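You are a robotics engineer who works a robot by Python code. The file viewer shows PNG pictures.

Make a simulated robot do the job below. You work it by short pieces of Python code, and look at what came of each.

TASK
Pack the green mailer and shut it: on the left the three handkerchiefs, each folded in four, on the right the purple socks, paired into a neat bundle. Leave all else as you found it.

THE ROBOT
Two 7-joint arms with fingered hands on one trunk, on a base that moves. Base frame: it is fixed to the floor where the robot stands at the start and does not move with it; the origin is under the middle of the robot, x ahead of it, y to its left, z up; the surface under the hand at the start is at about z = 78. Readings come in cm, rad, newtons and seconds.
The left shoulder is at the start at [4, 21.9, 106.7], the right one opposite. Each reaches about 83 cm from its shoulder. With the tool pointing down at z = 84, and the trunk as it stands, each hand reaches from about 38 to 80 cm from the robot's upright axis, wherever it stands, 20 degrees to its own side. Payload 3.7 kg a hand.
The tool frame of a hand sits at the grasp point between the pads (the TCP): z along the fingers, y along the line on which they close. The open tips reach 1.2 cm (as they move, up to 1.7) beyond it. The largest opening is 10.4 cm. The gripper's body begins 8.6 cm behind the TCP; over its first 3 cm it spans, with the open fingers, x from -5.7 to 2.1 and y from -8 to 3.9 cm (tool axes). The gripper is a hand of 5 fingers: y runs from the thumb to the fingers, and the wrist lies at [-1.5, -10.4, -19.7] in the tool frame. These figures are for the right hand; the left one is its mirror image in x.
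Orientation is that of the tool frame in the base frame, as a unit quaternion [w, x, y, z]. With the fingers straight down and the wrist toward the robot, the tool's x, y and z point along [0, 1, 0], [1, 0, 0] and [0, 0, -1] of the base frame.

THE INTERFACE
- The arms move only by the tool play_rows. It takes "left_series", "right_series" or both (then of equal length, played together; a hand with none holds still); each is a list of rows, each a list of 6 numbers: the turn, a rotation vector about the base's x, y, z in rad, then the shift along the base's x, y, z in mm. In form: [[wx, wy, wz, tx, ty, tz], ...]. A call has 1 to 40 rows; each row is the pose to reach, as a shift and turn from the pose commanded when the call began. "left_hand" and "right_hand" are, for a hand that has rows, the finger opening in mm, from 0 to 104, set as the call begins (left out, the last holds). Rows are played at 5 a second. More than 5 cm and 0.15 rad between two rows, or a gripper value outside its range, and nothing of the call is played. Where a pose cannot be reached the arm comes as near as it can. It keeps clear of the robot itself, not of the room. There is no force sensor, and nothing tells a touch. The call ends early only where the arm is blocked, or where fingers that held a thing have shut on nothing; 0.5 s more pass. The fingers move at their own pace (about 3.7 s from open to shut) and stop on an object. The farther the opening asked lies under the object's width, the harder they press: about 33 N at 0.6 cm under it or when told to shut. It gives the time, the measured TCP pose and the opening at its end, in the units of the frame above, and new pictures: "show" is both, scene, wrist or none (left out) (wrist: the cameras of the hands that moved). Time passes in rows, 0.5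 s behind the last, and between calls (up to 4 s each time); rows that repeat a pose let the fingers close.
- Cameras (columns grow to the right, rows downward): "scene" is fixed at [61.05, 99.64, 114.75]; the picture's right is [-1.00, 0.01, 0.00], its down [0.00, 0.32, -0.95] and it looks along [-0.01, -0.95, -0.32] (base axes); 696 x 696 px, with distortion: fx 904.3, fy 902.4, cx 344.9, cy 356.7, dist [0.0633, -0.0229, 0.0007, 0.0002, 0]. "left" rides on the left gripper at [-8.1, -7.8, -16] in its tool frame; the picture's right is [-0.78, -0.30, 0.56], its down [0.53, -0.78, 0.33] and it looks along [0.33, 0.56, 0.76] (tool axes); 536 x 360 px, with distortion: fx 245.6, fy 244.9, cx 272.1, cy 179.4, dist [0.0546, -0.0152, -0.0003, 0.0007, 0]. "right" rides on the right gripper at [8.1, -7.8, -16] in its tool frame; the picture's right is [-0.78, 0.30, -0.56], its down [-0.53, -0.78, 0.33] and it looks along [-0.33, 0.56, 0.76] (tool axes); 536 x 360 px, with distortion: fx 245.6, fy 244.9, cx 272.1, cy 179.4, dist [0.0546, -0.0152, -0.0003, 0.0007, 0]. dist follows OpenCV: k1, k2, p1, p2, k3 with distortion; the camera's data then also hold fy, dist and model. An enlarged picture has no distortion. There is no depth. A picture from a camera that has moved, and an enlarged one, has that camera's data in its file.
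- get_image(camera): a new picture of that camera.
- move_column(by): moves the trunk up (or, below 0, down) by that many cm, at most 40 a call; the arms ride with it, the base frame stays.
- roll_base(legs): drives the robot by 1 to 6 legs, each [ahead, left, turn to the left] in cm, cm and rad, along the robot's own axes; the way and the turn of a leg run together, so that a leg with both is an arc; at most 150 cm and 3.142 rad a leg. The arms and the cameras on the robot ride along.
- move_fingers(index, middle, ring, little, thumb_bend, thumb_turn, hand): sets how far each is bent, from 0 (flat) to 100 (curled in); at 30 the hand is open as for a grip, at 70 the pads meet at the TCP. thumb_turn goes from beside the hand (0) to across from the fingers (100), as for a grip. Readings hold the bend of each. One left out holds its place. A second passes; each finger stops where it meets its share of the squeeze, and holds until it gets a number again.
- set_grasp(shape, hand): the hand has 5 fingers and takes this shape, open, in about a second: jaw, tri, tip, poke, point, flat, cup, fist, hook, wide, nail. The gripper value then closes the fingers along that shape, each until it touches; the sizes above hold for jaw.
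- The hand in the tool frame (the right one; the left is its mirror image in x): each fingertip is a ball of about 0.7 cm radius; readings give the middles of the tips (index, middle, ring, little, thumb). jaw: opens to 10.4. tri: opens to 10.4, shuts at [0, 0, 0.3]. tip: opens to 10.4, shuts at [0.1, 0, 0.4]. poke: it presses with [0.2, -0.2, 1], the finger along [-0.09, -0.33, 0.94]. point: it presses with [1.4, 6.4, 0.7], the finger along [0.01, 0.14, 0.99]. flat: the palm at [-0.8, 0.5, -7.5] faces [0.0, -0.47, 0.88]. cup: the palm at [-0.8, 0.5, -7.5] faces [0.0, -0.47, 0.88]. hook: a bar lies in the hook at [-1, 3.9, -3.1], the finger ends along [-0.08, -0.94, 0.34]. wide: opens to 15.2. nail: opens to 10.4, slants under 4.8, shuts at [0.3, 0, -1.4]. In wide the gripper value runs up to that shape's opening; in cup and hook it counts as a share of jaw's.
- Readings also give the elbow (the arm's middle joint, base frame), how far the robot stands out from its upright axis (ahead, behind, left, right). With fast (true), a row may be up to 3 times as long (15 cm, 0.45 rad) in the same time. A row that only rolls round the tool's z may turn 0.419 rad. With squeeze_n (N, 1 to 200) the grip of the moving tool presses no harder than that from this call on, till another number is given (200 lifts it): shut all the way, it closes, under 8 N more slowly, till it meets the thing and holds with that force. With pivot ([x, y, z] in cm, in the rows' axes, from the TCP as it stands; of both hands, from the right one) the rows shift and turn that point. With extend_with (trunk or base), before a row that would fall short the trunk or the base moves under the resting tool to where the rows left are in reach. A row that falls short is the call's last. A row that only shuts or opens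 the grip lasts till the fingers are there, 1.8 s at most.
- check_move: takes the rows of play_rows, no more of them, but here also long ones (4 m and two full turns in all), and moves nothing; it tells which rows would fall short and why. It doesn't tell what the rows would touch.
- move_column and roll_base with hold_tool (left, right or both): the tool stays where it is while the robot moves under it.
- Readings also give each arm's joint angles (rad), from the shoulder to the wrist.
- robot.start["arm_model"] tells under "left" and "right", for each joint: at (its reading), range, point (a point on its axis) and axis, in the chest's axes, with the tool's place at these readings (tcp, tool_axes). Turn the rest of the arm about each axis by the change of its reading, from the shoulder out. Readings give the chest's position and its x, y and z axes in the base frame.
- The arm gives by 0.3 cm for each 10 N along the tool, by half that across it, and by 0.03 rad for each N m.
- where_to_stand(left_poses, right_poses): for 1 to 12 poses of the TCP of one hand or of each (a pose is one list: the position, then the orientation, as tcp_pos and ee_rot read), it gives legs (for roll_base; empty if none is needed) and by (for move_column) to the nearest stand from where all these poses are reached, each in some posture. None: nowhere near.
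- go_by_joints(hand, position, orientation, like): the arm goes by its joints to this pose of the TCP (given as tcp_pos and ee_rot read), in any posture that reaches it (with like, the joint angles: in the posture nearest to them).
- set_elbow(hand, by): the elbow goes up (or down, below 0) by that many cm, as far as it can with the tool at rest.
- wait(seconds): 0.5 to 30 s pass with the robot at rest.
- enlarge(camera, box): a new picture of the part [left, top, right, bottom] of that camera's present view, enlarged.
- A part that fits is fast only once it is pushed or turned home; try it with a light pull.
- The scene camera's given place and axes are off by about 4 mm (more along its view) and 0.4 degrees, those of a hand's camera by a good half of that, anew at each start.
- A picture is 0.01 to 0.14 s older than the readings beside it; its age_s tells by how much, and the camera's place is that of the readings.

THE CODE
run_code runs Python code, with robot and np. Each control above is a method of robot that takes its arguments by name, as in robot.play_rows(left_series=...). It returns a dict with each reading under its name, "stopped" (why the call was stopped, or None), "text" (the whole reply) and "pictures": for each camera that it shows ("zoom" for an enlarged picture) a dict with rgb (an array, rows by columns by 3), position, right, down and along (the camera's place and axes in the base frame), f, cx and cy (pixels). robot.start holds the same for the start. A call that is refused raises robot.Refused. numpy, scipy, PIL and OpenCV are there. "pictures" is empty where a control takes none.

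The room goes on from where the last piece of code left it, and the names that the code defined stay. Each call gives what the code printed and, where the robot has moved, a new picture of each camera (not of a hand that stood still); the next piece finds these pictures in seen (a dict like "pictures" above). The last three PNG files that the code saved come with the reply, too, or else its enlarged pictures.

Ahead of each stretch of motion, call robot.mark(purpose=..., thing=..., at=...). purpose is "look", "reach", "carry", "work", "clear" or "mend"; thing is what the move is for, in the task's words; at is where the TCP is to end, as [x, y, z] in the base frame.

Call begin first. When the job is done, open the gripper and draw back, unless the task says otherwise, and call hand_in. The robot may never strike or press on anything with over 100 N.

Request:
begin()

```text
The code runs in /workdir/runs/start0.
t: 0.0
left_tcp_pos: [42.53, 44.47, 91.57]
left_ee_rot: [0.001, 0.705, 0.709, 0.002]
left_finger_gap: 10.36
left_shape: jaw
left_bend: [30.0, 30.0, 30.0, 30.0, 30.0, 97.0]
left_fingertips: [[-0.54, 5.72, 0.28], [1.1, 5.9, 0.32], [2.79, 5.95, -0.03], [4.29, 5.69, -1.92], [0.0, -5.89, 0.24]]
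left_joint angles: [0.195, 1.143, 0.314, 1.981, 1.145, -1.566, 0.25]
left_elbow: [8.29, 50.99, 94.69]
right_tcp_pos: [50.08, 3.63, 92.3]
right_ee_rot: [-0.004, 0.706, 0.708, -0.003]
right_finger_gap: 10.36
right_shape: jaw
right_bend: [30.0, 30.0, 30.0, 30.0, 30.0, 97.0]
right_fingertips: [[0.6, 5.76, 0.16], [-1.15, 5.87, 0.41], [-2.81, 5.94, 0.06], [-4.36, 5.67, -1.89], [0.06, -5.88, 0.18]]
right_joint angles: [1.541, 0.208, -1.356, 1.702, -2.211, 1.688, -1.759]
right_elbow: [35.39, -26.49, 106.19]
trunk travel left (down, up): [-30.4, 16.7]
robot x, y, heading: [-0.05, 0.21, 0.004]
stands out: [58.0, 40.0, 58.0, 32.0]
chest position: [0.16, 0.21, 106.62]
chest axes: [[1.0, 0.0, -0.0014], [0.0, 1.0, -0.0021], [0.0014, 0.0021, 1.0]]
at 0 s; pictures: scene, right, left
```

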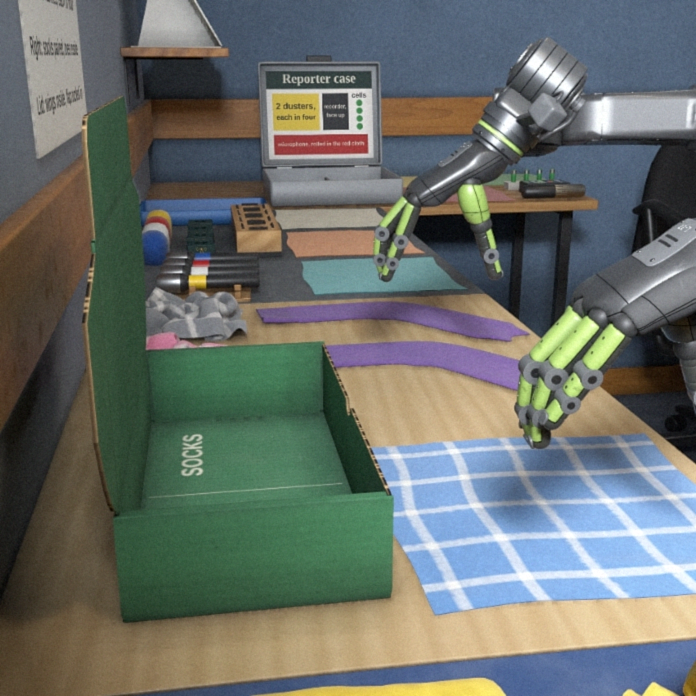

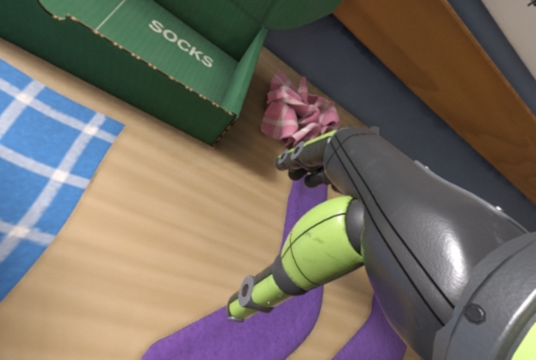

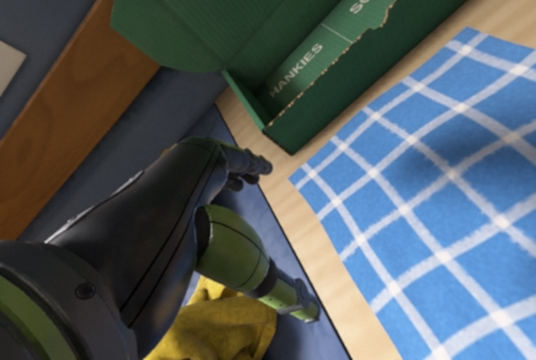

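```python
import numpy as np, cv2, os
from PIL import Image
print(robot.start.keys())
for k,v in robot.start['pictures'].items():
    print(k,{a:b for a,b in v.items() if a!='rgb'})
print(robot.start['arm_model'])
def save(rgb,name,s=1):
    im=Image.fromarray(np.asarray(rgb).astype(np.uint8))
    if s!=1: im=im.resize((int(im.width*s),int(im.height*s)),Image.LANCZOS)
    im.save(name)
z=robot.enlarge(camera='scene',box=[0,0,180,180]); save(z['pictures']['zoom']['rgb'],'a.png')
z=robot.enlarge(camera='scene',box=[120,250,320,450]); save(z['pictures']['zoom']['rgb'],'b.png')
z=robot.enlarge(camera='scene',box=[60,300,420,660]); save(z['pictures']['zoom']['rgb'],'c.png')
print({a:b for a,b in z['pictures']['zoom'].items() if a!='rgb'}, z['pictures']['zoom']['rgb'].shape)
print(z['text'])
```

```text
dict_keys(['stopped', 'text', 't', 'left_tcp_pos', 'left_ee_rot', 'left_finger_gap', 'left_shape', 'left_bend', 'left_fingertips', 'left_joint angles', 'left_elbow', 'right_tcp_pos', 'right_ee_rot', 'right_finger_gap', 'right_shape', 'right_bend', 'right_fingertips', 'right_joint angles', 'right_elbow', 'trunk travel left (down, up)', 'robot x, y, heading', 'stands out', 'chest position', 'chest axes', 'pictures', 'arm_model'])
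scene {'position': array([ 61.05,  99.64, 114.75]), 'right': array([-0.9999,  0.0111,  0.    ]), 'down': array([ 0.0035,  0.3194, -0.9476]), 'along': array([-0.0105, -0.9475, -0.3195]), 'f': 904.3, 'cx': 344.9, 'cy': 356.7, 'fy': 902.4, 'dist': array([ 0.0633, -0.0229,  0.0007,  0.0002,  0.    ]), 'model': 'radial', 'age_s': 0.091}
right {'position': array([ 42.44,  11.74, 108.46]), 'right': array([ 0.3026, -0.776 ,  0.5535]), 'down': array([-0.779 , -0.5359, -0.3255]), 'along': array([ 0.5492, -0.3326, -0.7667]), 'f': 245.6, 'cx': 272.1, 'cy': 179.4, 'fy': 244.9, 'dist': array([ 0.0546, -0.0152, -0.0003,  0.0007,  0.    ]), 'model': 'radial', 'age_s': 0.05}
left {'position': array([ 34.63,  36.21, 107.46]), 'right': array([-0.2871, -0.7778, -0.559 ]), 'down': array([-0.7774,  0.5302, -0.3384]), 'along': array([ 0.5597,  0.3374, -0.7569]), 'f': 245.6, 'cx': 272.1, 'cy': 179.4, 'fy': 244.9, 'dist': array([ 0.0546, -0.0152, -0.0003,  0.0007,  0.    ]), 'model': 'radial', 'age_s': 0.026}
{'left': {'at': [0.19495, 1.14319, 0.31451, 1.98043, 1.14424, -1.56626, 0.24993], 'range': [[-1.15192, 2.96706], [-0.40143, 2.56563], [-2.56563, 2.56563], [0.03491, 2.51327], [-2.86234, 2.86234], [-2.00713, 2.00713], [-3.00197, 3.00197]], 'point': [[3.85, 14.84, 0.09], [3.85, 21.69, 0.11], [4.62, 30.36, -3.74], [8.18, 50.84, -11.81], [16.27, 50.31, -6.7], [31.66, 45.41, 4.94], [35.0, 45.46, 0.58]], 'axis': [[0.0, -1.0, -0.0021], [0.9808, -0.0004, 0.195], [-0.0809, -0.9108, 0.4049], [0.4722, -0.3927, -0.7892], [-0.773, 0.2459, -0.5849], [-0.1904, -0.9693, -0.1558], [-0.6087, -0.0079, 0.7934]], 'slides': [False, False, False, False, False, False, False], 'tcp': [42.28, 44.08, -14.7], 'tool_axes': [[-0.006, 1.0, 0.0054], [0.9999, 0.0059, 0.0087], [0.0087, 0.0055, -0.9999]]}, 'right': {'at': [1.5406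, 0.20717, -1.35664, 1.7017, -2.21168, 1.68826, -1.75877], 'range': [[-1.15192, 2.96706], [-0.40143, 2.56563], [-2.56563, 2.56563], [0.03491, 2.51327], [-2.86234, 2.86234], [-2.00713, 2.00713], [-3.00197, 3.00197]], 'point': [[3.86, -15.28, 0.03], [3.86, -22.13, 0.02], [13.16, -24.09, -0.25], [35.3, -26.74, -0.47], [38.02, -17.77, 1.5], [39.56, 1.63, 5.69], [42.83, 1.66, 1.27]], 'axis': [[0.0, -1.0, -0.0021], [-0.0288, 0.0021, -0.9996], [0.9782, -0.2056, -0.0286], [-0.0155, -0.21, 0.9776], [0.0775, 0.9745, 0.2105], [-0.7898, 0.1889, -0.5836], [0.5952, 0.006, -0.8036]], 'slides': [False, False, False, False, False, False, False], 'tcp': [49.84, 3.27, -14.11], 'tool_axes': [[-0.0019, 1.0, 0.0061], [1.0, 0.0019, -0.0083], [-0.0083, 0.006, -0.9999]]}}
{'position': array([ 61.05,  99.64, 114.75]), 'right': array([-0.9999,  0.0111,  0.    ]), 'down': array([ 0.0035,  0.3194, -0.9476]), 'along': array([-0.0105, -0.9475, -0.3195]), 'f': 1756.6, 'cx': 550.1, 'cy': 110.1, 'age_s': 0.091} (696, 696, 3)
1.94 times; it has an f, cx and cy of its own
at 0 s; pictures: a.png, b.png, c.png
```

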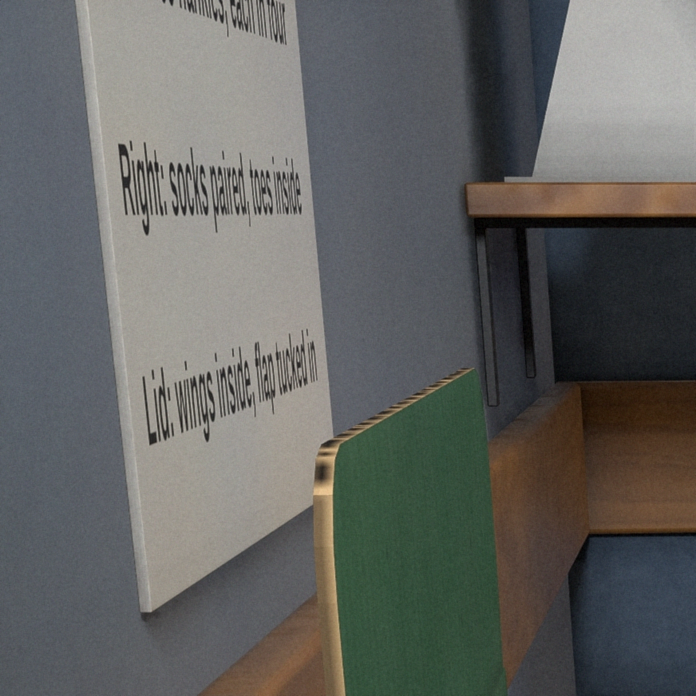

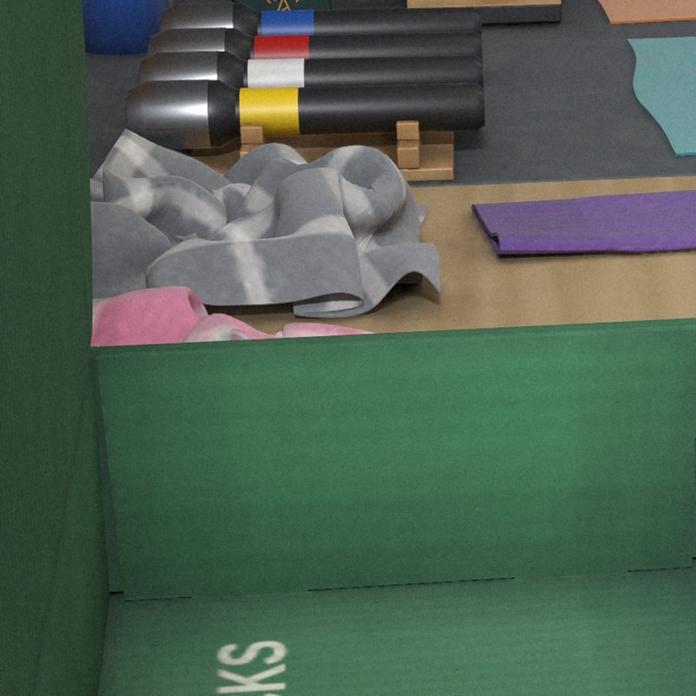

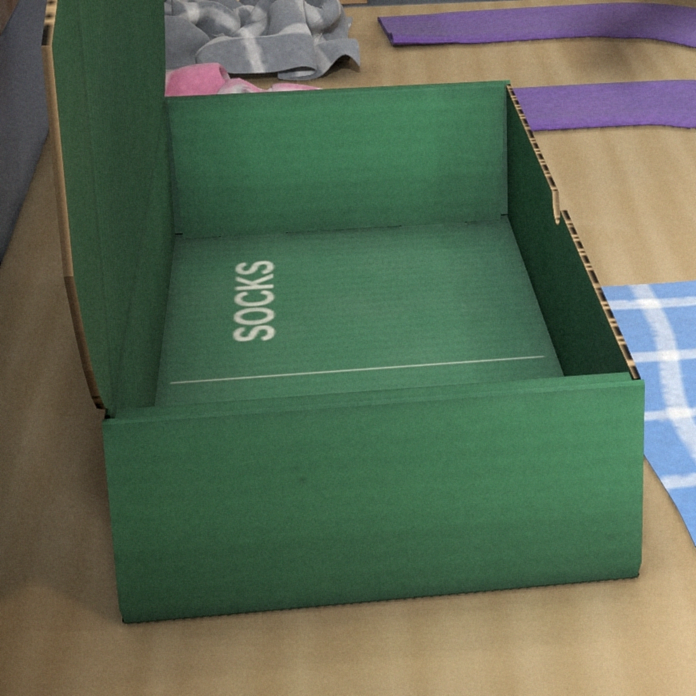

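```python
from scipy.spatial.transform import Rotation as R
def cam_ray(p,u,v):
    f=p['f']; fy=p.get('fy',f); 
    if 'dist' in p and p['dist'] is not None:
        K=np.array([[f,0,p['cx']],[0,fy,p['cy']],[0,0,1]])
        x,y=cv2.undistortPoints(np.array([[[u,v]]],float),K,np.array(p['dist']))[0,0]
    else:
        x=(u-p['cx'])/f; y=(v-p['cy'])/fy
    d=np.array(p['right'])*x+np.array(p['down'])*y+np.array(p['along'])
    return np.array(p['position'],float), d/np.linalg.norm(d)
def on_z(p,u,v,z=78.):
    o,d=cam_ray(p,u,v); return o+d*(z-o[2])/d[2]
def on_plane(p,u,v,p0,n):
    o,d=cam_ray(p,u,v); n=np.array(n,float); return o+d*np.dot(np.array(p0)-o,n)/np.dot(d,n)
def proj(p,P):
    P=np.atleast_2d(np.array(P,float))-np.array(p['position'])
    X=np.stack([P@np.array(p['right']),P@np.array(p['down']),P@np.array(p['along'])],1)
    x=X[:,0]/X[:,2]; y=X[:,1]/X[:,2]
    if 'dist' in p and p['dist'] is not None:
        k1,k2,p1,p2,k3=p['dist']; r2=x*x+y*y; r2=np.minimum(r2,3.0); c=1+k1*r2+k2*r2**2+k3*r2**3
        x,y=x*c+2*p1*x*y+p2*(r2+2*x*x), y*c+p1*(r2+2*y*y)+2*p2*x*y
    uv=np.stack([p['f']*x+p['cx'],p.get('fy',p['f'])*y+p['cy']],1)
    uv[X[:,2]<=0]=-1e4
    return uv
def tri(*obs):
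    A=np.zeros((3,3));b=np.zeros(3);rs=[]
    for p,u,v in obs:
        o,d=cam_ray(p,u,v); M=np.eye(3)-np.outer(d,d); A+=M;b+=M@o; rs.append((o,M))
    X=np.linalg.solve(A,b)
    return X.round(2),[round(float(np.linalg.norm(M@(X-o))),2) for o,M in rs]
def ortho(p,x0,x1,y0,y1,z=78.,s=10,grid=5,name=None):
    # top view: up = +x, left = +y
    xs=x1-(np.arange(int((x1-x0)*s))+.5)/s; ys=y1-(np.arange(int((y1-y0)*s))+.5)/s
    X,Y=np.meshgrid(xs,ys,indexing='ij')
    uv=proj(p,np.stack([X.ravel(),Y.ravel(),np.full(X.size,z)],1)).reshape(*X.shape,2).astype(np.float32)
    im=cv2.remap(np.ascontiguousarray(p['rgb']).astype(np.uint8),uv[...,0],uv[...,1],cv2.INTER_CUBIC)
    if grid:
        ov=im.copy()
        for x in range(int(np.ceil(x0/grid))*grid,int(x1)+1,grid):
            r=int((x1-x)*s); cv2.line(ov,(0,r),(im.shape[1],r),(255,255,0),1); 
        for y in range(int(np.ceil(y0/grid))*grid,int(y1)+1,grid):
            c=int((y1-y)*s); cv2.line(ov,(c,0),(c,im.shape[0]),(255,255,0),1)
        im=cv2.addWeighted(ov,.35,im,.65,0)
        for x in range(int(np.ceil(x0/grid))*grid,int(x1)+1,grid):
            cv2.putText(im,str(x),(2,int((x1-x)*s)-2),0,.4,(255,255,255),1)
        for y in range(int(np.ceil(y0/grid))*grid,int(y1)+1,grid):
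            cv2.putText(im,str(y),(int((y1-y)*s)+2,12),0,.4,(255,255,255),1)
    if name: save(im,name)
    return im
S0=robot.start['pictures']
save(S0['left']['rgb'],'a.png',2); save(S0['right']['rgb'],'b.png',2)
ortho(S0['scene'],15,95,-60,70,s=8,name='c.png');
```

```text
at 0 s; pictures: a.png, b.png, c.png
```

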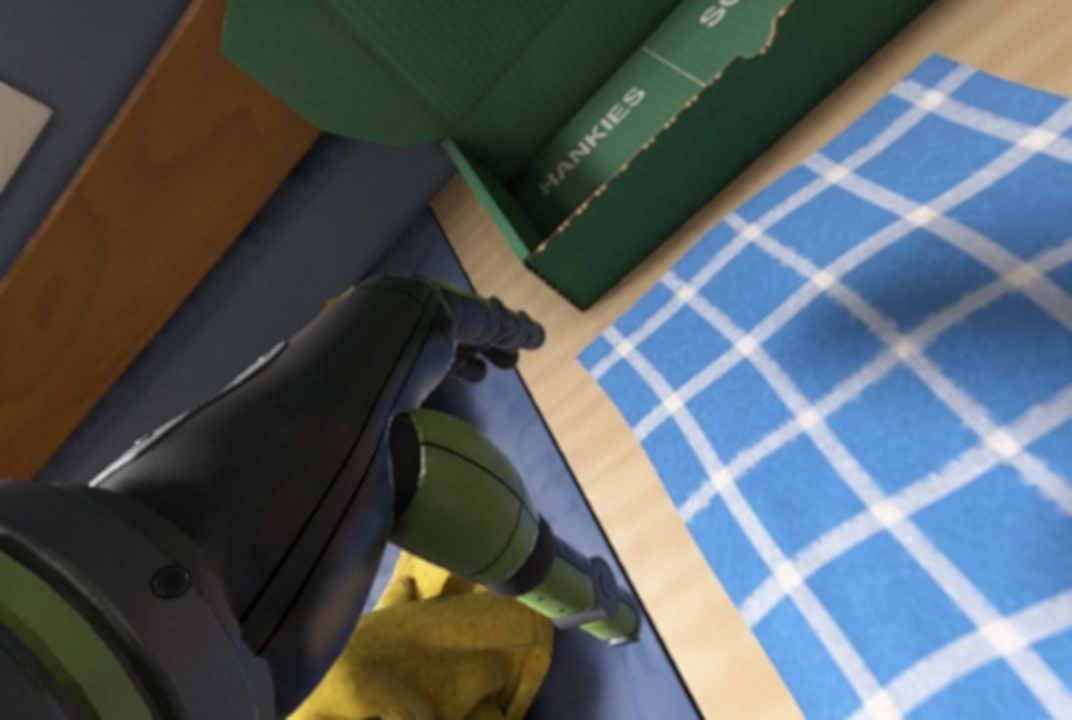

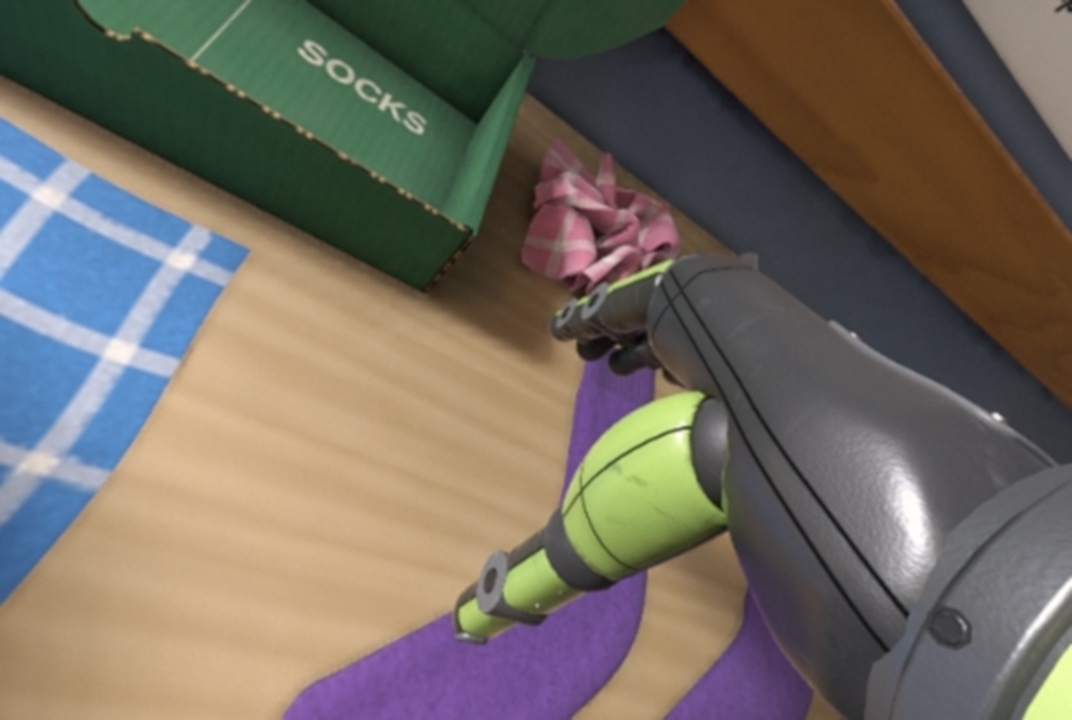

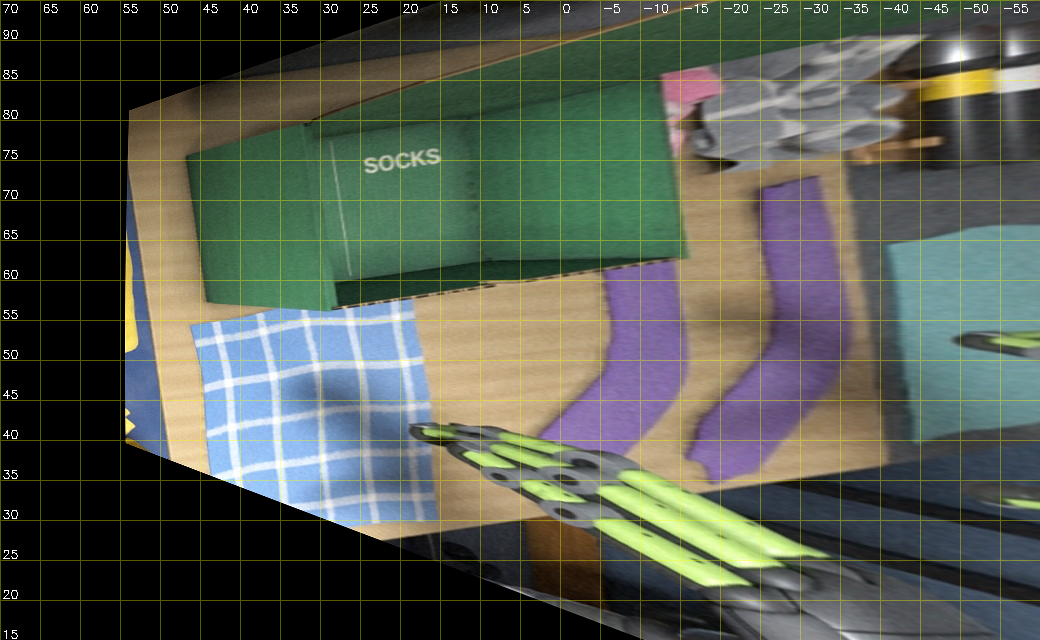

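```python
ortho(S0['left'],15,95,-30,80,s=8,name='a.png');ortho(S0['right'],15,95,-50,60,s=8,name='b.png');
sc,L,Rr=S0['scene'],S0['left'],S0['right']
print('blue far-left',tri((sc,438,614),(L,289,178.5)))
print('blue far-right',tri((L,467.5,26.5),(Rr,124.5,124.5)))
print('box front left bottom',tri((sc,391,597),(L,292.5,155)))
print('box front left top',tri((sc,392,495),(L,262.5,131)))
print('box back left top',tri((sc,114,517),(L,222,71)))
print('box front right top',tri((sc,323,343),(Rr,236.5,116.5)))
print('box back right top',tri((sc,146,350),(Rr,265,28)))
print('box front right bottom',on_z(Rr,213,146))
print('box back left bottom',on_z(sc,123,622))
z=robot.enlarge(camera='scene',box=[230,250,560,420]); save(z['pictures']['zoom']['rgb'],'c.png')
```

```text
blue far-left (array([54.28, 46.57, 78.42]), [0.19, 0.19])
blue far-right (array([58.63, 19.  , 78.13]), [0.1, 0.1])
box front left bottom (array([57.41, 44.56, 78.5 ]), [0.26, 0.26])
box front left top (array([57.34, 44.54, 86.35]), [0.12, 0.12])
box back left top (array([75.33, 47.38, 86.33]), [0.04, 0.04])
box front right top (array([62.6 ,  9.39, 86.11]), [0.36, 0.36])
box back right top (array([80.3 , 12.34, 86.33]), [0.24, 0.24])
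box front right bottom [63.18591028  9.11372175 78.        ]
box back left bottom [75.47359645 46.74398498 78.        ]
at 0 s; pictures: a.png, b.png, c.png
```

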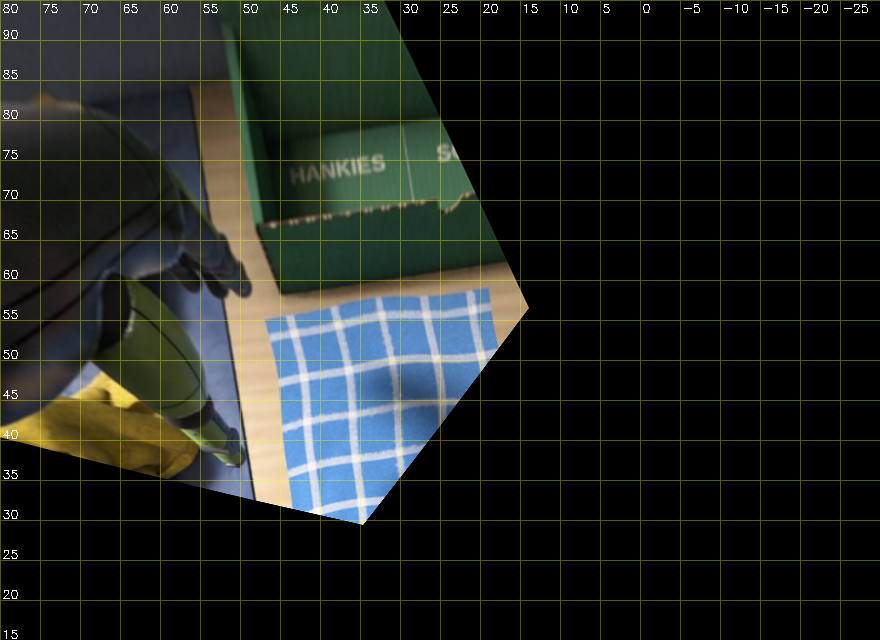

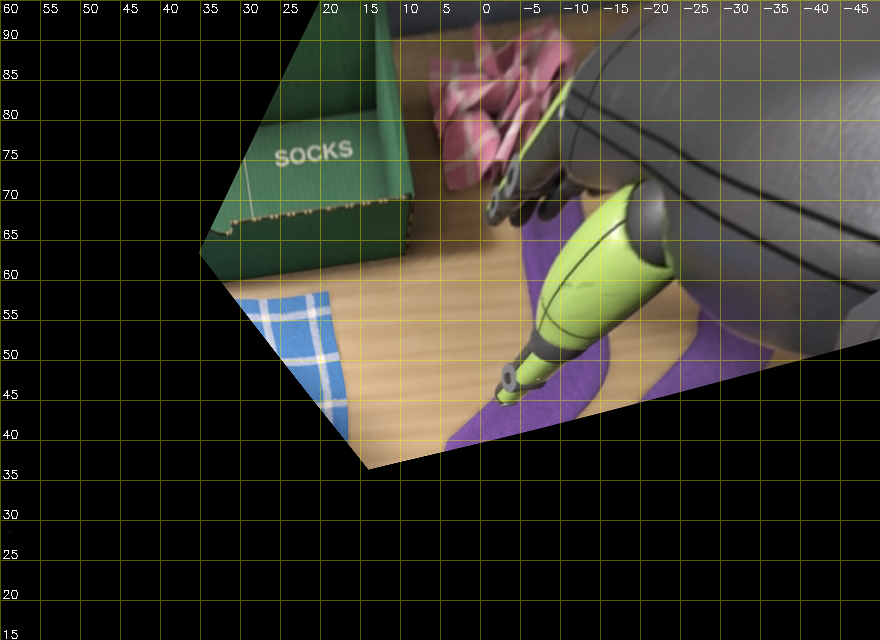

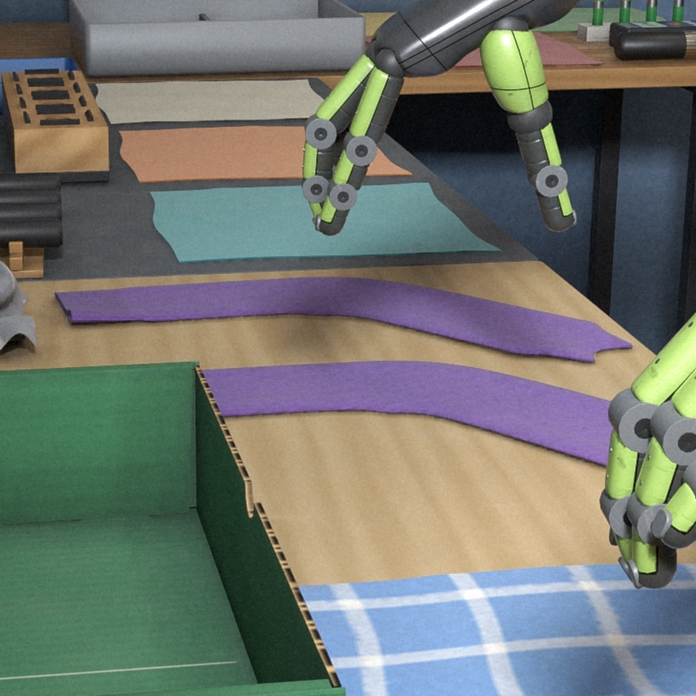

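```python
TH=np.radians(8.5); RT=R.from_euler('z',TH)
def B(p): return RT.apply(np.array(p,float))      # table -> base
def T(p): return RT.inv().apply(np.array(p,float)) # base -> table
R0=R.from_matrix(np.array([[0,1,0],[1,0,0],[0,0,-1]],float).T)
def ori(yaw=0,pitch=0,roll=0):
    # table-frame: yaw about z; pitch>0 tips lead forward (toward finger side); roll>0 tips toward left of the hand's heading
    return RT*R.from_euler('z',yaw,degrees=True)*R.from_euler('y',-pitch,degrees=True)*R.from_euler('x',roll,degrees=True)*R0
def q2R(q): return R.from_quat([q[1],q[2],q[3],q[0]])
def R2q(r): x,y,z,w=r.as_quat(); return [w,x,y,z]
def pose7(p,r): return [float(a) for a in list(B(p))+R2q(r)]
def camT(p):
    q=dict(p)
    for k in('position','right','down','along'): q[k]=T(p[k])
    return q
AM=robot.start['arm_model']
def fk(side,q,full=False):
    m=AM[side]; Rm=np.eye(3); t=np.zeros(3); pts=[];axs=[]
    for i in range(7):
        a=np.array(m['axis'][i]);a/=np.linalg.norm(a);p=np.array(m['point'][i])
        pts.append(Rm@p+t); axs.append(Rm@a)
        Ri=R.from_rotvec(a*(q[i]-m['at'][i])).as_matrix()
        t=Rm@(p-Ri@p)+t; Rm=Rm@Ri
    P=Rm@np.array(m['tcp'])+t; O=Rm@np.array(m['tool_axes']).T
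    return (P,O,np.array(pts),np.array(axs)) if full else (P,O)
from scipy.optimize import least_squares
def ik(side,p,r,stand,q0=None,w=0.02):
    # p table frame, r base-frame rotation; stand=(u,v,heading rel. table deg,chest z)
    Rc=R.from_euler('z',stand[2],degrees=True)
    pc=Rc.inv().apply(np.array(p,float)-np.array([stand[0],stand[1],stand[3]])); rc=(Rc.inv()*RT.inv()*r)
    m=AM[side]; lo,hi=np.array(m['range']).T
    q0=np.clip(np.array(m['at'] if q0 is None else q0),lo+.06,hi-.06)
    def f(q):
        P,O=fk(side,q); return np.r_[P-pc,20*(R.from_matrix(O)*rc.inv()).as_rotvec(),w*(q-q0)]
    s=least_squares(f,q0,bounds=(lo+.05,hi-.05)); e=np.linalg.norm(s.fun[:6])
    el=Rc.apply(fk(side,s.x,True)[2][3])+np.array([stand[0],stand[1],stand[3]])
    return s.x,e,el
print(robot.where_to_stand(left_poses=[pose7([33,37,79],ori()),pose7([59,37,80],ori(0,20)),pose7([72,27,81],ori(0,15))],
   right_poses=[pose7([33,12.5,79],ori()),pose7([59,12,80],ori(0,20))])['text'])
for st in [(0,0,-8.5,106.6),(0,22,0,106.6),(-6,22,0,106.6)]:
  print(st)
  for side,p,r in [('left',[33,37,79],ori()),('left',[33,37,79],ori(-20)),('left',[59,37,80],ori(0,20)),('left',[72,27,81],ori(0,0)),('left',[76,27,81],ori(0,15)),('right',[33,12.5,79],ori()),('right',[33,12.5,79],ori(20)),('right',[59,12,80],ori(0,20)),('right',[72,27,81],ori(0,0)),('right',[78,-12,82],ori(0,20))]:
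    q,e,el=ik(side,p,r,st); print(side,p,q.round(2),round(e,2),el.round(0))
ortho(camT(sc),25,90,-50,50,s=9,z=78.2,name='a.png');
```

```text
legs: [[7.5, 0.0, 0.0]]
by: -20.0
(0, 0, -8.5, 106.6)
left [33, 37, 79] [-0.51  0.53  0.83  2.44  0.86 -1.55  0.09] 0.0 [-2. 40. 83.]
left [33, 37, 79] [-0.49  0.56  0.89  2.32  1.13 -1.55 -0.28] 0.0 [-1. 41. 83.]
left [59, 37, 80] [ 0.13  0.79  0.15  1.79  0.62 -0.99  0.22] 0.0 [15. 43. 85.]
left [72, 27, 81] [ 0.98  0.48 -0.33  1.01  0.49 -1.27  0.14] 0.0 [34. 31. 93.]
left [76, 27, 81] [ 0.9   0.46 -0.27  1.03  0.41 -0.97  0.14] 0.0 [32. 31. 90.]
right [33, 12.5, 79] [ 1.28 -0.25 -1.66  1.81 -2.47  1.82 -1.32] 0.0 [ 31. -17.  98.]
right [33, 12.5, 79] [ 1.3  -0.13 -1.66  1.9  -2.48  1.58 -1.61] 0.0 [ 31. -21.  98.]
right [59, 12, 80] [ 1.35 -0.28 -1.7   1.07 -2.74  1.2  -1.63] 0.0 [ 31. -16. 100.]
right [72, 27, 81] [ 1.36 -0.35 -1.57  0.72 -2.45  0.69 -1.9 ] 15.64 [ 31. -14. 100.]
right [78, -12, 82] [ 1.36 -0.24 -0.99  0.13 -2.6   0.47 -2.69] 1.01 [ 32. -18. 101.]
(0, 22, 0, 106.6)
left [33, 37, 79] [ 1.19  0.87 -1.53  2.46  0.65 -1.62  1.56] 2.52 [24. 67. 99.]
left [33, 37, 79] [ 1.18  1.07 -1.51  2.46  0.72 -1.24  1.14] 2.11 [ 20.  71. 100.]
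left [59, 37, 80] [ 0.51  0.29 -0.45  1.82  0.03 -1.26  0.52] 0.0 [21. 52. 81.]
left [72, 27, 81] [ 1.25 -0.13 -0.55  0.52  0.23 -1.11  0.42] 0.0 [34. 39. 98.]
left [76, 27, 81] [ 1.17 -0.12 -0.54  0.57  0.04 -0.85  0.53] 0.0 [33. 39. 96.]
right [33, 12.5, 79] [ 1.75  0.49 -2.11  2.46 -2.39  1.48 -1.02] 0.8 [ 32. -14. 111.]
right [33, 12.5, 79] [ 1.74  0.68 -2.12  2.46 -2.49  1.19 -1.45] 1.18 [ 29. -19. 110.]
right [59, 12, 80] [ 1.36  0.58 -1.68  1.77 -2.81  1.18 -1.61] 0.0 [ 31. -16. 101.]
right [72, 27, 81] [ 1.44 -0.35 -1.36  0.13 -2.21  0.87 -2.51] 1.68 [ 33.  13. 103.]
right [78, -12, 82] [ 1.46  0.49 -1.77  0.56 -1.57  0.36 -2.95] 0.14 [ 33. -13. 103.]
(-6, 22, 0, 106.6)
left [33, 37, 79] [ 0.35  0.47 -0.53  2.38  0.24 -1.87  0.73] 0.0 [ 9. 57. 80.]
left [33, 37, 79] [ 0.33  0.57 -0.43  2.36  0.53 -1.67  0.45] 0.0 [ 8. 60. 82.]
left [59, 37, 80] [ 0.65  0.23 -0.44  1.55  0.06 -1.15  0.47] 0.0 [18. 50. 83.]
left [72, 27, 81] [ 1.41 -0.19 -0.79  0.13  0.51 -0.78  0.39] 3.46 [ 29.  36. 103.]
left [76, 27, 81] [ 1.36 -0.18 -0.96  0.13  0.45 -0.51  0.58] 3.6 [ 28.  36. 101.]
right [33, 12.5, 79] [ 1.25  0.67 -1.56  2.32 -2.53  1.63 -1.54] 0.0 [ 23. -18.  98.]
right [33, 12.5, 79] [ 1.26  0.81 -1.56  2.32 -2.48  1.33 -1.9 ] 0.0 [ 20. -22. 100.]
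right [59, 12, 80] [ 1.3   0.49 -1.55  1.5  -2.78  1.05 -1.78] 0.0 [ 26. -13.  99.]
right [72, 27, 81] [ 1.42 -0.31 -1.29  0.13 -2.3   0.72 -2.51] 5.87 [ 27.  11. 103.]
right [78, -12, 82] [ 1.42  0.32 -1.78  0.29 -1.57  0.28 -2.95] 4.18 [ 28.  -8. 102.]
at 0 s; pictures: scene, a.png
```

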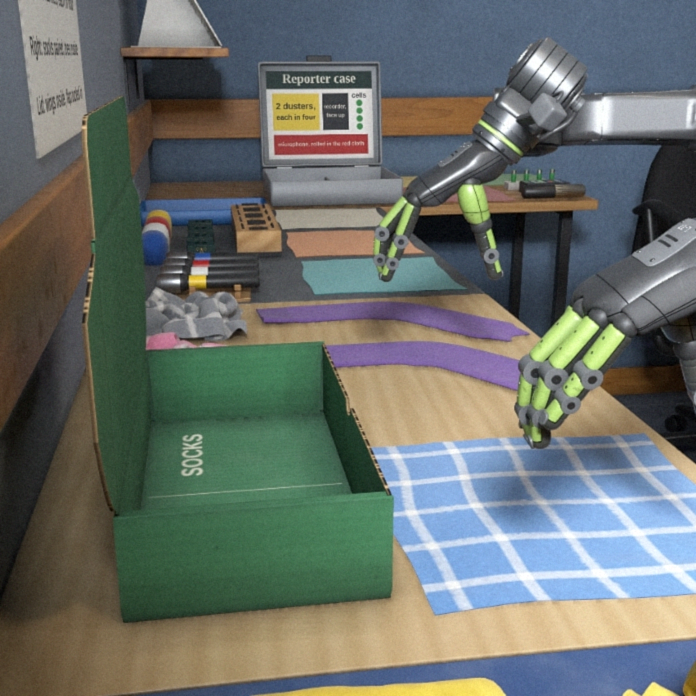

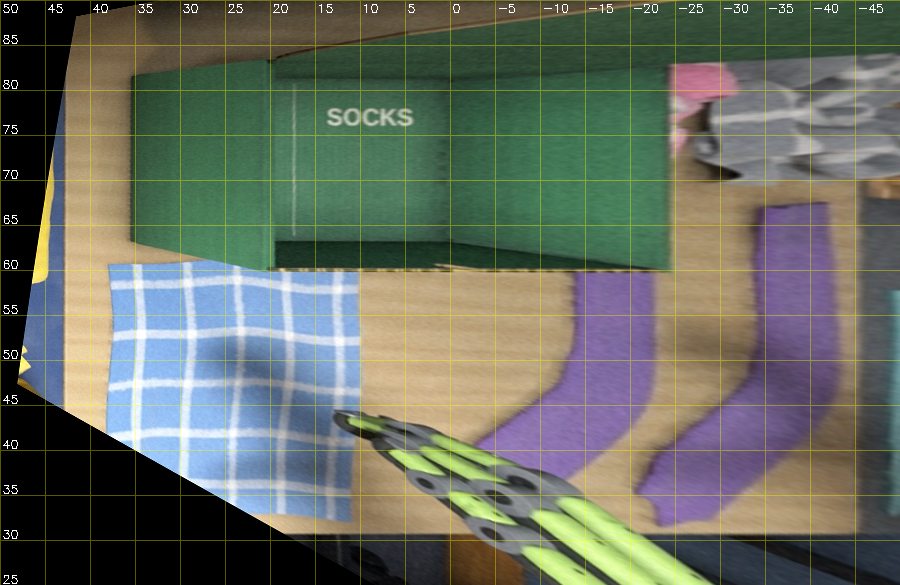

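```python
ST={'r':robot.start}
def upd(r):
    if 'left_tcp_pos' in r: ST['r']=r
    return r
def tcp(s): return T(ST['r'][s+'_tcp_pos'])
def rot(s): return q2R(ST['r'][s+'_ee_rot'])
def ypr(r):
    e=(RT.inv()*r*R0.inv()).as_euler('ZYX',degrees=True); return np.array([e[0],-e[1],e[2]])
def stand():
    r=ST['r']; x,y,h=r['robot x, y, heading']; p=T([x,y,0]); return (p[0],p[1],np.degrees(h-TH),r['chest position'][2])
def rep():
    r=ST['r']; print('t',r['t'],'stopped',r['stopped'],'stand',np.round(stand(),1))
    for s in('left','right'):
        print(s,tcp(s).round(2),'ypr',ypr(rot(s)).round(1),'gap',r[s+'_finger_gap'],'elbow',T(r[s+'_elbow']).round(0),'q',np.round(r[s+'_joint angles'],2))
def mark(p,thing,at): robot.mark(purpose=p,thing=thing,at=[float(a) for a in B(at)])
def leg_to(u,v,hd=0):
    u0,v0,h0,_=stand(); th=np.radians(hd-h0)
    d=R.from_euler('z',-(np.radians(h0)+th/2)).apply([u-u0,v-v0,0])
    return [float(d[0]),float(d[1]),float(th)]
mark('reach','blue handkerchief',[57.5,36.5,79])
print(leg_to(-4,21))
r=upd(robot.roll_base(legs=[leg_to(-4,21)],hold_tool='both')); rep(); print(r['text'])
```

```text
[-5.470102929550174, 20.44367304882504, 0.14435298641951805]
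t 5.0 stopped None stand [ -3.8  21.5  -0.5 106.6]
left [48.71 38.1  91.63] ypr [-8.   0.2  0.1] gap 10.36 elbow [24. 59. 93.] q [ 0.98  0.55 -0.6   1.92  0.73 -1.79  0.62]
right [50.11 -3.38 92.25] ypr [-8.2 -0.4  0.1] gap 10.36 elbow [ 21. -25. 106.] q [ 1.49  0.92 -1.28  1.85 -2.11  1.46 -2.12]
t: 5.0
left_tcp_pos: [42.54, 44.88, 91.63]
left_ee_rot: [0.001, 0.704, 0.71, 0.002]
left_finger_gap: 10.36
left_shape: jaw
left_bend: [30.0, 30.0, 30.0, 30.0, 30.0, 97.0]
left_fingertips: [[-0.54, 5.72, 0.28], [1.1, 5.9, 0.32], [2.79, 5.95, -0.03], [4.29, 5.69, -1.92], [0.0, -5.89, 0.24]]
left_joint angles: [0.984, 0.553, -0.597, 1.918, 0.73, -1.789, 0.618]
left_elbow: [15.19, 61.8, 92.8]
right_tcp_pos: [50.06, 4.06, 92.25]
right_ee_rot: [-0.003, 0.705, 0.709, -0.002]
right_finger_gap: 10.36
right_shape: jaw
right_bend: [30.0, 30.0, 30.0, 30.0, 30.0, 97.0]
right_fingertips: [[0.6, 5.76, 0.16], [-1.15, 5.87, 0.41], [-2.81, 5.94, 0.06], [-4.36, 5.67, -1.89], [0.06, -5.88, 0.18]]
right_joint angles: [1.491, 0.923, -1.285, 1.852, -2.107, 1.464, -2.115]
right_elbow: [24.0, -21.51, 105.59]
trunk travel left (down, up): [-30.4, 16.7]
robot x, y, heading: [-6.92, 20.69, 0.14]
stands out: [62.0, 40.0, 45.0, 53.0]
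chest position: [-6.73, 20.52, 106.63]
chest axes: [[0.9897, 0.1433, -0.0021], [-0.1433, 0.9897, 0.0006], [0.0022, -0.0003, 1.0]]
at 5 s; pictures: scene, right, left
```

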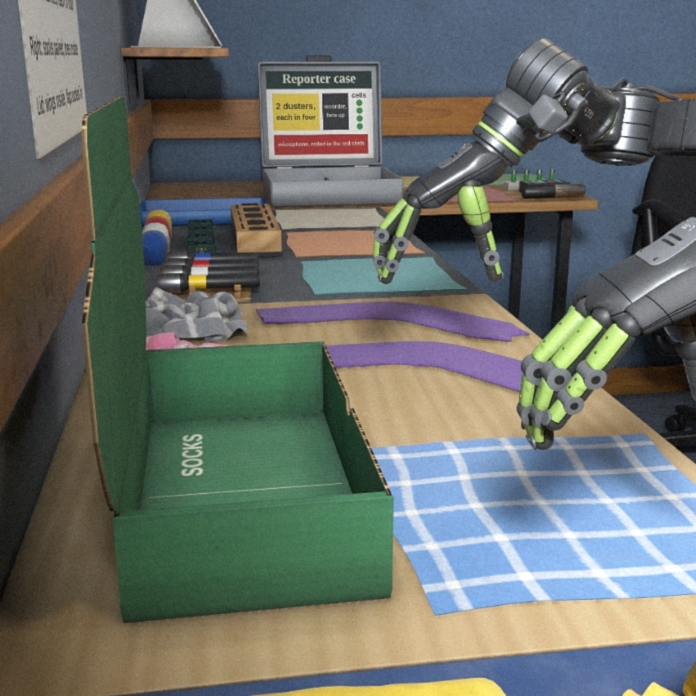

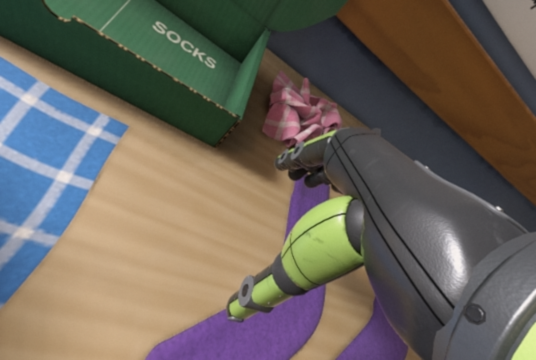

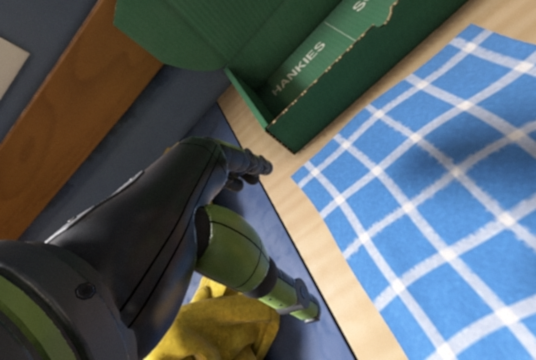

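```python
from scipy.interpolate import PchipInterpolator, CubicSpline
from scipy.spatial.transform import RotationSpline, Slerp
CMD={}
def sync(*sides):
    for s in sides or ('left','right'): CMD[s]=(tcp(s).copy(),rot(s))
sync()
def mkrows(paths,v=2.5,w=0.11,minrows=1,pre=0,post=0,lin=False):
    # paths: side -> list of (p, r or None); same count of keys
    N=400; dense={}; cost=np.zeros(N)
    for s,keys in paths.items():
        P=[CMD[s][0]]; Q=[CMD[s][1]]
        for p,r in keys:
            P.append(P[-1] if p is None else np.array(p,float)); Q.append(Q[-1] if r is None else r)
        n=len(keys); ts=np.linspace(0,n,N+1); k=np.arange(n+1)
        PP=np.stack([np.interp(ts,k,np.array(P)[:,i]) for i in range(3)],1) if (lin or n==1) else PchipInterpolator(k,np.array(P))(ts)
        QQ=Slerp(k,R.concatenate(Q))(ts)
        dense[s]=(PP,QQ)
        cost=np.maximum(cost,np.maximum(np.linalg.norm(np.diff(PP,axis=0),axis=1)/v,(QQ[1:]*QQ[:-1].inv()).magnitude()/w))
    c=np.r_[0,np.cumsum(cost+1e-9)]; tot=c[-1]
    nr=max(minrows,int(np.ceil(tot))+(1 if tot>2 else 0))
    wt=np.ones(nr)
    if nr>=4: wt[0]=wt[-1]=.5
    cc=np.cumsum(wt)/wt.sum()*tot; fi=np.interp(cc,c,np.arange(N+1))
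    out={};poses={}
    for s,(PP,QQ) in dense.items():
        Ps=np.stack([np.interp(fi,np.arange(N+1),PP[:,i]) for i in range(3)],1); Qs=Slerp(np.arange(N+1),QQ)(np.clip(fi,0,N))
        rows=[list(map(float,np.r_[(Qs[i]*CMD[s][1].inv()).as_rotvec(),10*B(Ps[i]-CMD[s][0])])) for i in range(nr)]
        out[s+'_series']=[[0.]*6]*pre+rows+[rows[-1]]*post; poses[s]=(Ps[-1],Qs[nr-1])
    return out,poses
def chk(left=None,right=None,**k):
    paths={s:p for s,p in(('left',left),('right',right)) if p}
    out,_=mkrows(paths,**k); r=robot.check_move(**out); print(len(list(out.values())[0]),'rows:',r['text']); return r
def mv(left=None,right=None,lh=None,rh=None,show=None,sq=None,ext=None,quiet=False,**k):
    paths={s:p for s,p in(('left',left),('right',right)) if p}
    out,poses=mkrows(paths,**k)
    if lh is not None: out['left_hand']=lh
    if rh is not None: out['right_hand']=rh
    if show: out['show']=show
    if sq: out['squeeze_n']=sq
    if ext: out['extend_with']=ext
    r=upd(robot.play_rows(**out))
    for s in poses:
        CMD[s]=poses[s]
        e=np.linalg.norm(tcp(s)-poses[s][0]); a=(rot(s)*poses[s][1].inv()).magnitude()
        if e>0.6 or a>0.05: print('!!',s,'off by',(tcp(s)-poses[s][0]).round(2),round(a,3))
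    if r['stopped']: print('STOPPED',r['stopped']); print(r['text'][:600])
    if not quiet: rep()
    return r
def pic(c): return camT(robot.get_image(camera=c)['pictures'][c])
def zoom(c,box,name=None):
    p=camT(robot.enlarge(camera=c,box=[int(b) for b in box])['pictures']['zoom'])
    if name: save(p['rgb'],name)
    return p
def tips(s): return np.array([tcp(s)+T(rot(s).apply(t)) for t in ST['r'][s+'_fingertips']])
Lk=[([54,37.3,85],ori(0))];Rk=[([54,10.8,85],ori(0))]
chk(Lk,Rk)
chk(Lk+[([57.5,37.3,79],ori(0)),([47,37.3,90],ori(0)),([35,37.3,80],ori(-10))],Rk+[([57.5,10.8,79],ori(0)),([47,10.8,90],ori(0)),([35,10.8,80],ori(10))])
mark('reach','blue handkerchief',[54,37.3,85])
r=mv(Lk,Rk,lh=28,rh=28,minrows=10)
print(r['left_fingertips'],r['right_fingertips'],r['left_bend'])
```

```text
8 rows: every row is in reach
left fingertips at the last pose, as now bent (base frame): [[53.6, 45.2, 84.8], [53.4, 46.9, 84.7], [53.3, 48.6, 85.1], [52.8, 50.0, 87.0], [41.9, 44.0, 84.9]]
right fingertips at the last pose, as now bent (base frame): [[57.3, 20.2, 84.8], [57.7, 18.5, 84.7], [57.9, 16.8, 85.1], [58.0, 15.3, 87.0], [45.9, 17.8, 84.9]]
24 rows: every row is in reach
left fingertips at the last pose, as now bent (base frame): [[34.8, 41.3, 79.8], [34.9, 43.0, 79.7], [35.0, 44.7, 80.1], [34.8, 46.2, 82.0], [23.1, 42.2, 79.9]]
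right fingertips at the last pose, as now bent (base frame): [[38.2, 18.3, 79.8], [38.8, 16.7, 79.7], [39.4, 15.1, 80.1], [39.7, 13.6, 82.0], [27.3, 14.0, 79.9]]
t 8.1 stopped None stand [ -3.8  21.5  -0.5 106.6]
left [53.84 37.31 85.11] ypr [-0.1 -0.1  0.1] gap 2.72 elbow [24. 56. 91.] q [ 0.94  0.47 -0.69  1.7   0.54 -1.63  0.67]
right [53.87 10.81 85.13] ypr [-0.1 -0.2  0.1] gap 2.72 elbow [ 28. -15. 102.] q [ 1.4   0.55 -1.39  1.65 -2.28  1.37 -2.03]
[[-0.61, 2.04, 0.41], [1.09, 2.1, 0.4], [2.76, 2.25, -0.09], [4.24, 2.29, -1.19], [-0.01, -2.23, 0.3]] [[0.57, 2.14, 0.38], [-1.09, 2.1, 0.44], [-2.71, 2.23, 0.02], [-4.26, 2.29, -1.17], [-0.02, -2.24, 0.29]] [60.0, 59.0, 59.0, 59.0, 60.0, 100.0]
at 8 s; pictures: scene, right, left
```

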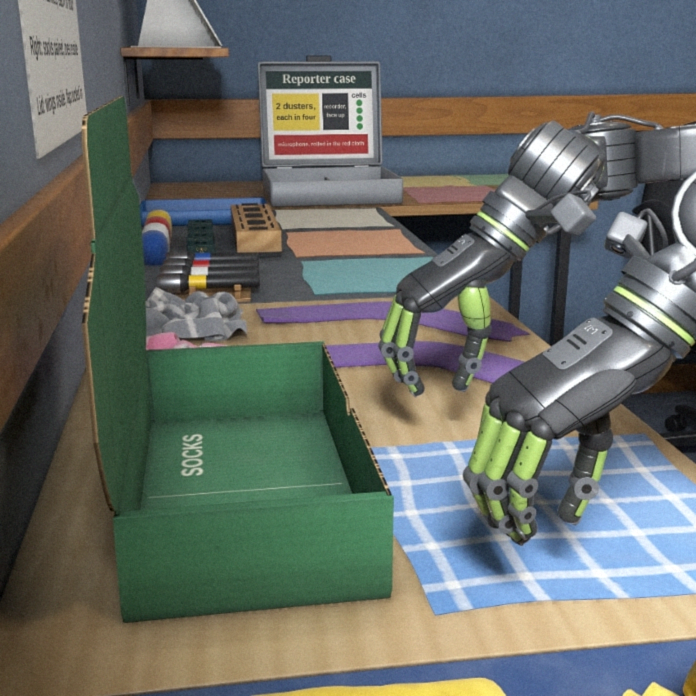

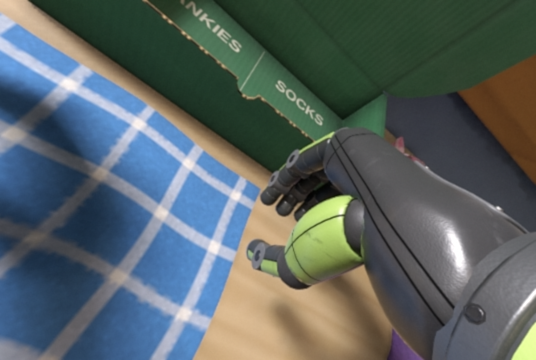

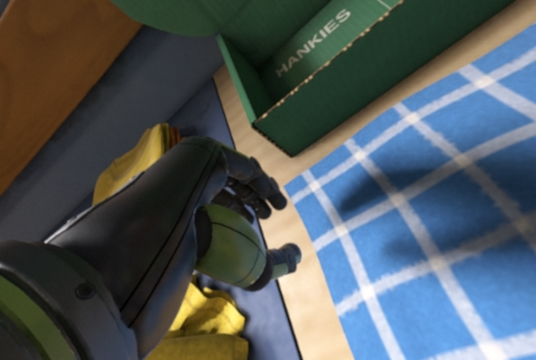

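```python
def overlay(p,pts,name,s=1,col=(255,0,0)):
    im=cv2.resize(np.ascontiguousarray(p['rgb']).astype(np.uint8),None,fx=s,fy=s,interpolation=cv2.INTER_CUBIC)
    for uv in proj(p,pts): cv2.circle(im,(int((uv[0]+.5)*s),int((uv[1]+.5)*s)),3,col,-1)
    save(im,name)
z=zoom('scene',[440,380,640,580]); overlay(z,tips('left'),'a.png')
z2=zoom('scene',[360,260,520,420]); overlay(z2,tips('right'),'b.png')
sc,L,Rr=[camT(seen[k]) for k in('scene','left','right')]
print(tri((sc,438,614),(L,284,186))); print(on_z(Rr,260,190,78.2),on_z(L,284,186,78.2),on_z(L,292,157,78.1))
print('knuckle L',on_plane(sc,465,478,[0,37.3,0],[0,1,0]),'R',on_plane(sc,379,345,[0,10.8,0],[0,1,0]))
a=ortho(L,28,70,0,45,s=10,z=78.2);b=ortho(Rr,28,70,0,45,s=10,z=78.2);save(np.hstack([a,b]),'c.png')
```

```text
(array([60.59, 38.02, 78.4 ]), [0.21, 0.21])
[60.61171074  9.76048968 78.2       ] [60.9425595  38.02740461 78.2       ] [63.85028665 35.68935374 78.1       ]
knuckle L [58.67640257 37.3        88.01485986] R [59.22894414 10.8        88.84669328]
at 8 s; pictures: a.png, b.png, c.png
```

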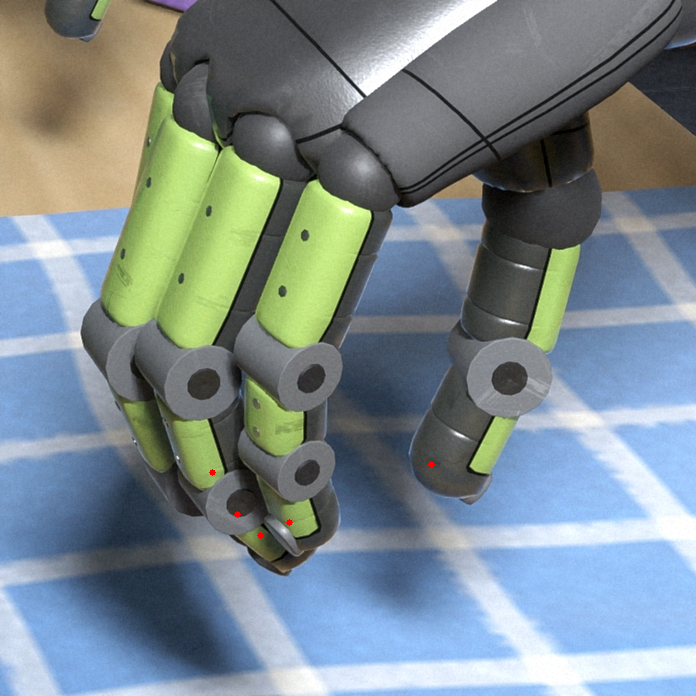

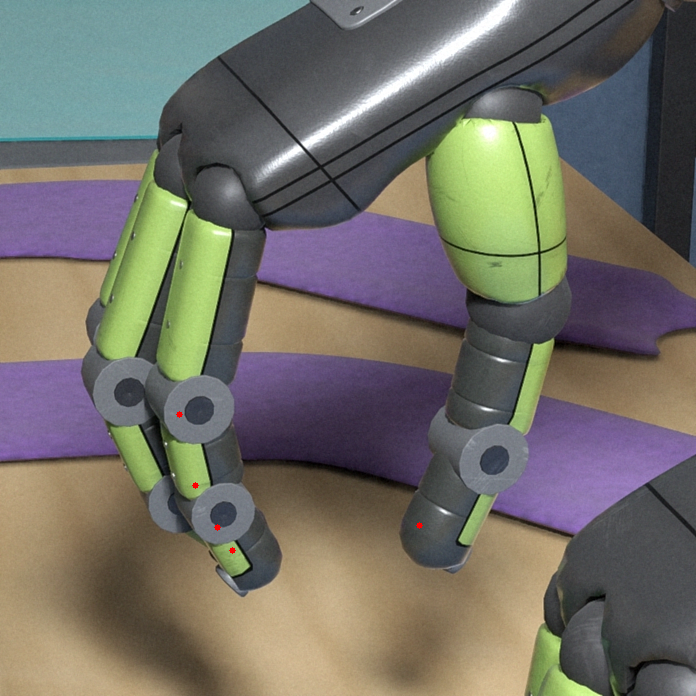

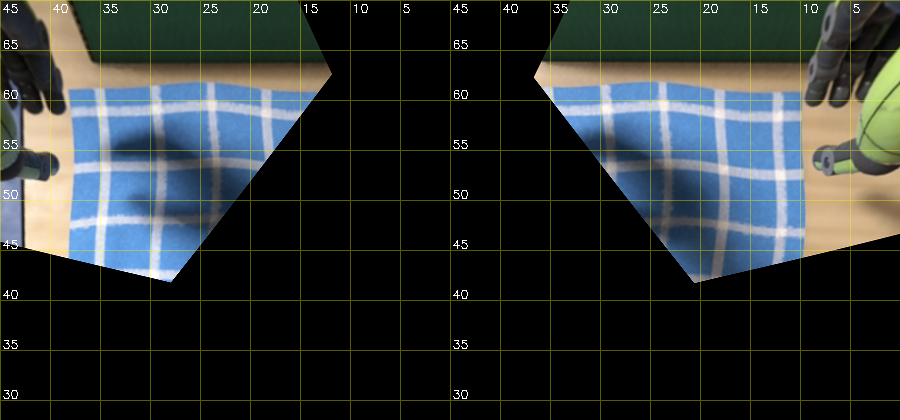

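```python
mark('reach','blue handkerchief',[57.8,36.4,79])
r=mv([([57.2,36.5,81.5],None),([57.9,36.4,79.0],None)],[([57.2,11.3,81.5],None),([57.8,11.4,79.0],None)],v=1.8)
print(r['left_fingertips'],r['right_fingertips'],r['left_bend'],r['right_bend'])
z=zoom('scene',[380,470,560,650]); overlay(z,tips('left'),'a.png')
zoom('left',[220,130,360,290],'b.png');zoom('right',[190,130,330,290],'c.png');
```

```text
t 9.7 stopped None stand [ -3.8  21.5  -0.5 106.6]
left [57.81 36.48 79.37] ypr [-0.1  0.1  0.1] gap 2.78 elbow [25. 54. 90.] q [ 0.91  0.39 -0.73  1.48  0.47 -1.43  0.62]
right [57.71 11.38 79.27] ypr [-0.2 -0.1  0.1] gap 2.72 elbow [ 29. -13. 100.] q [ 1.33  0.45 -1.44  1.42 -2.34  1.21 -2.08]
[[-0.61, 2.02, 0.4], [1.09, 2.1, 0.4], [2.76, 2.25, -0.09], [4.24, 2.29, -1.19], [-0.01, -2.23, 0.3]] [[0.57, 2.14, 0.38], [-1.09, 2.1, 0.44], [-2.71, 2.23, 0.02], [-4.26, 2.29, -1.17], [-0.02, -2.24, 0.29]] [60.0, 59.0, 59.0, 59.0, 59.0, 100.0] [59.0, 60.0, 59.0, 59.0, 59.0, 100.0]
at 10 s; pictures: scene, right, left, a.png, b.png, c.png
```

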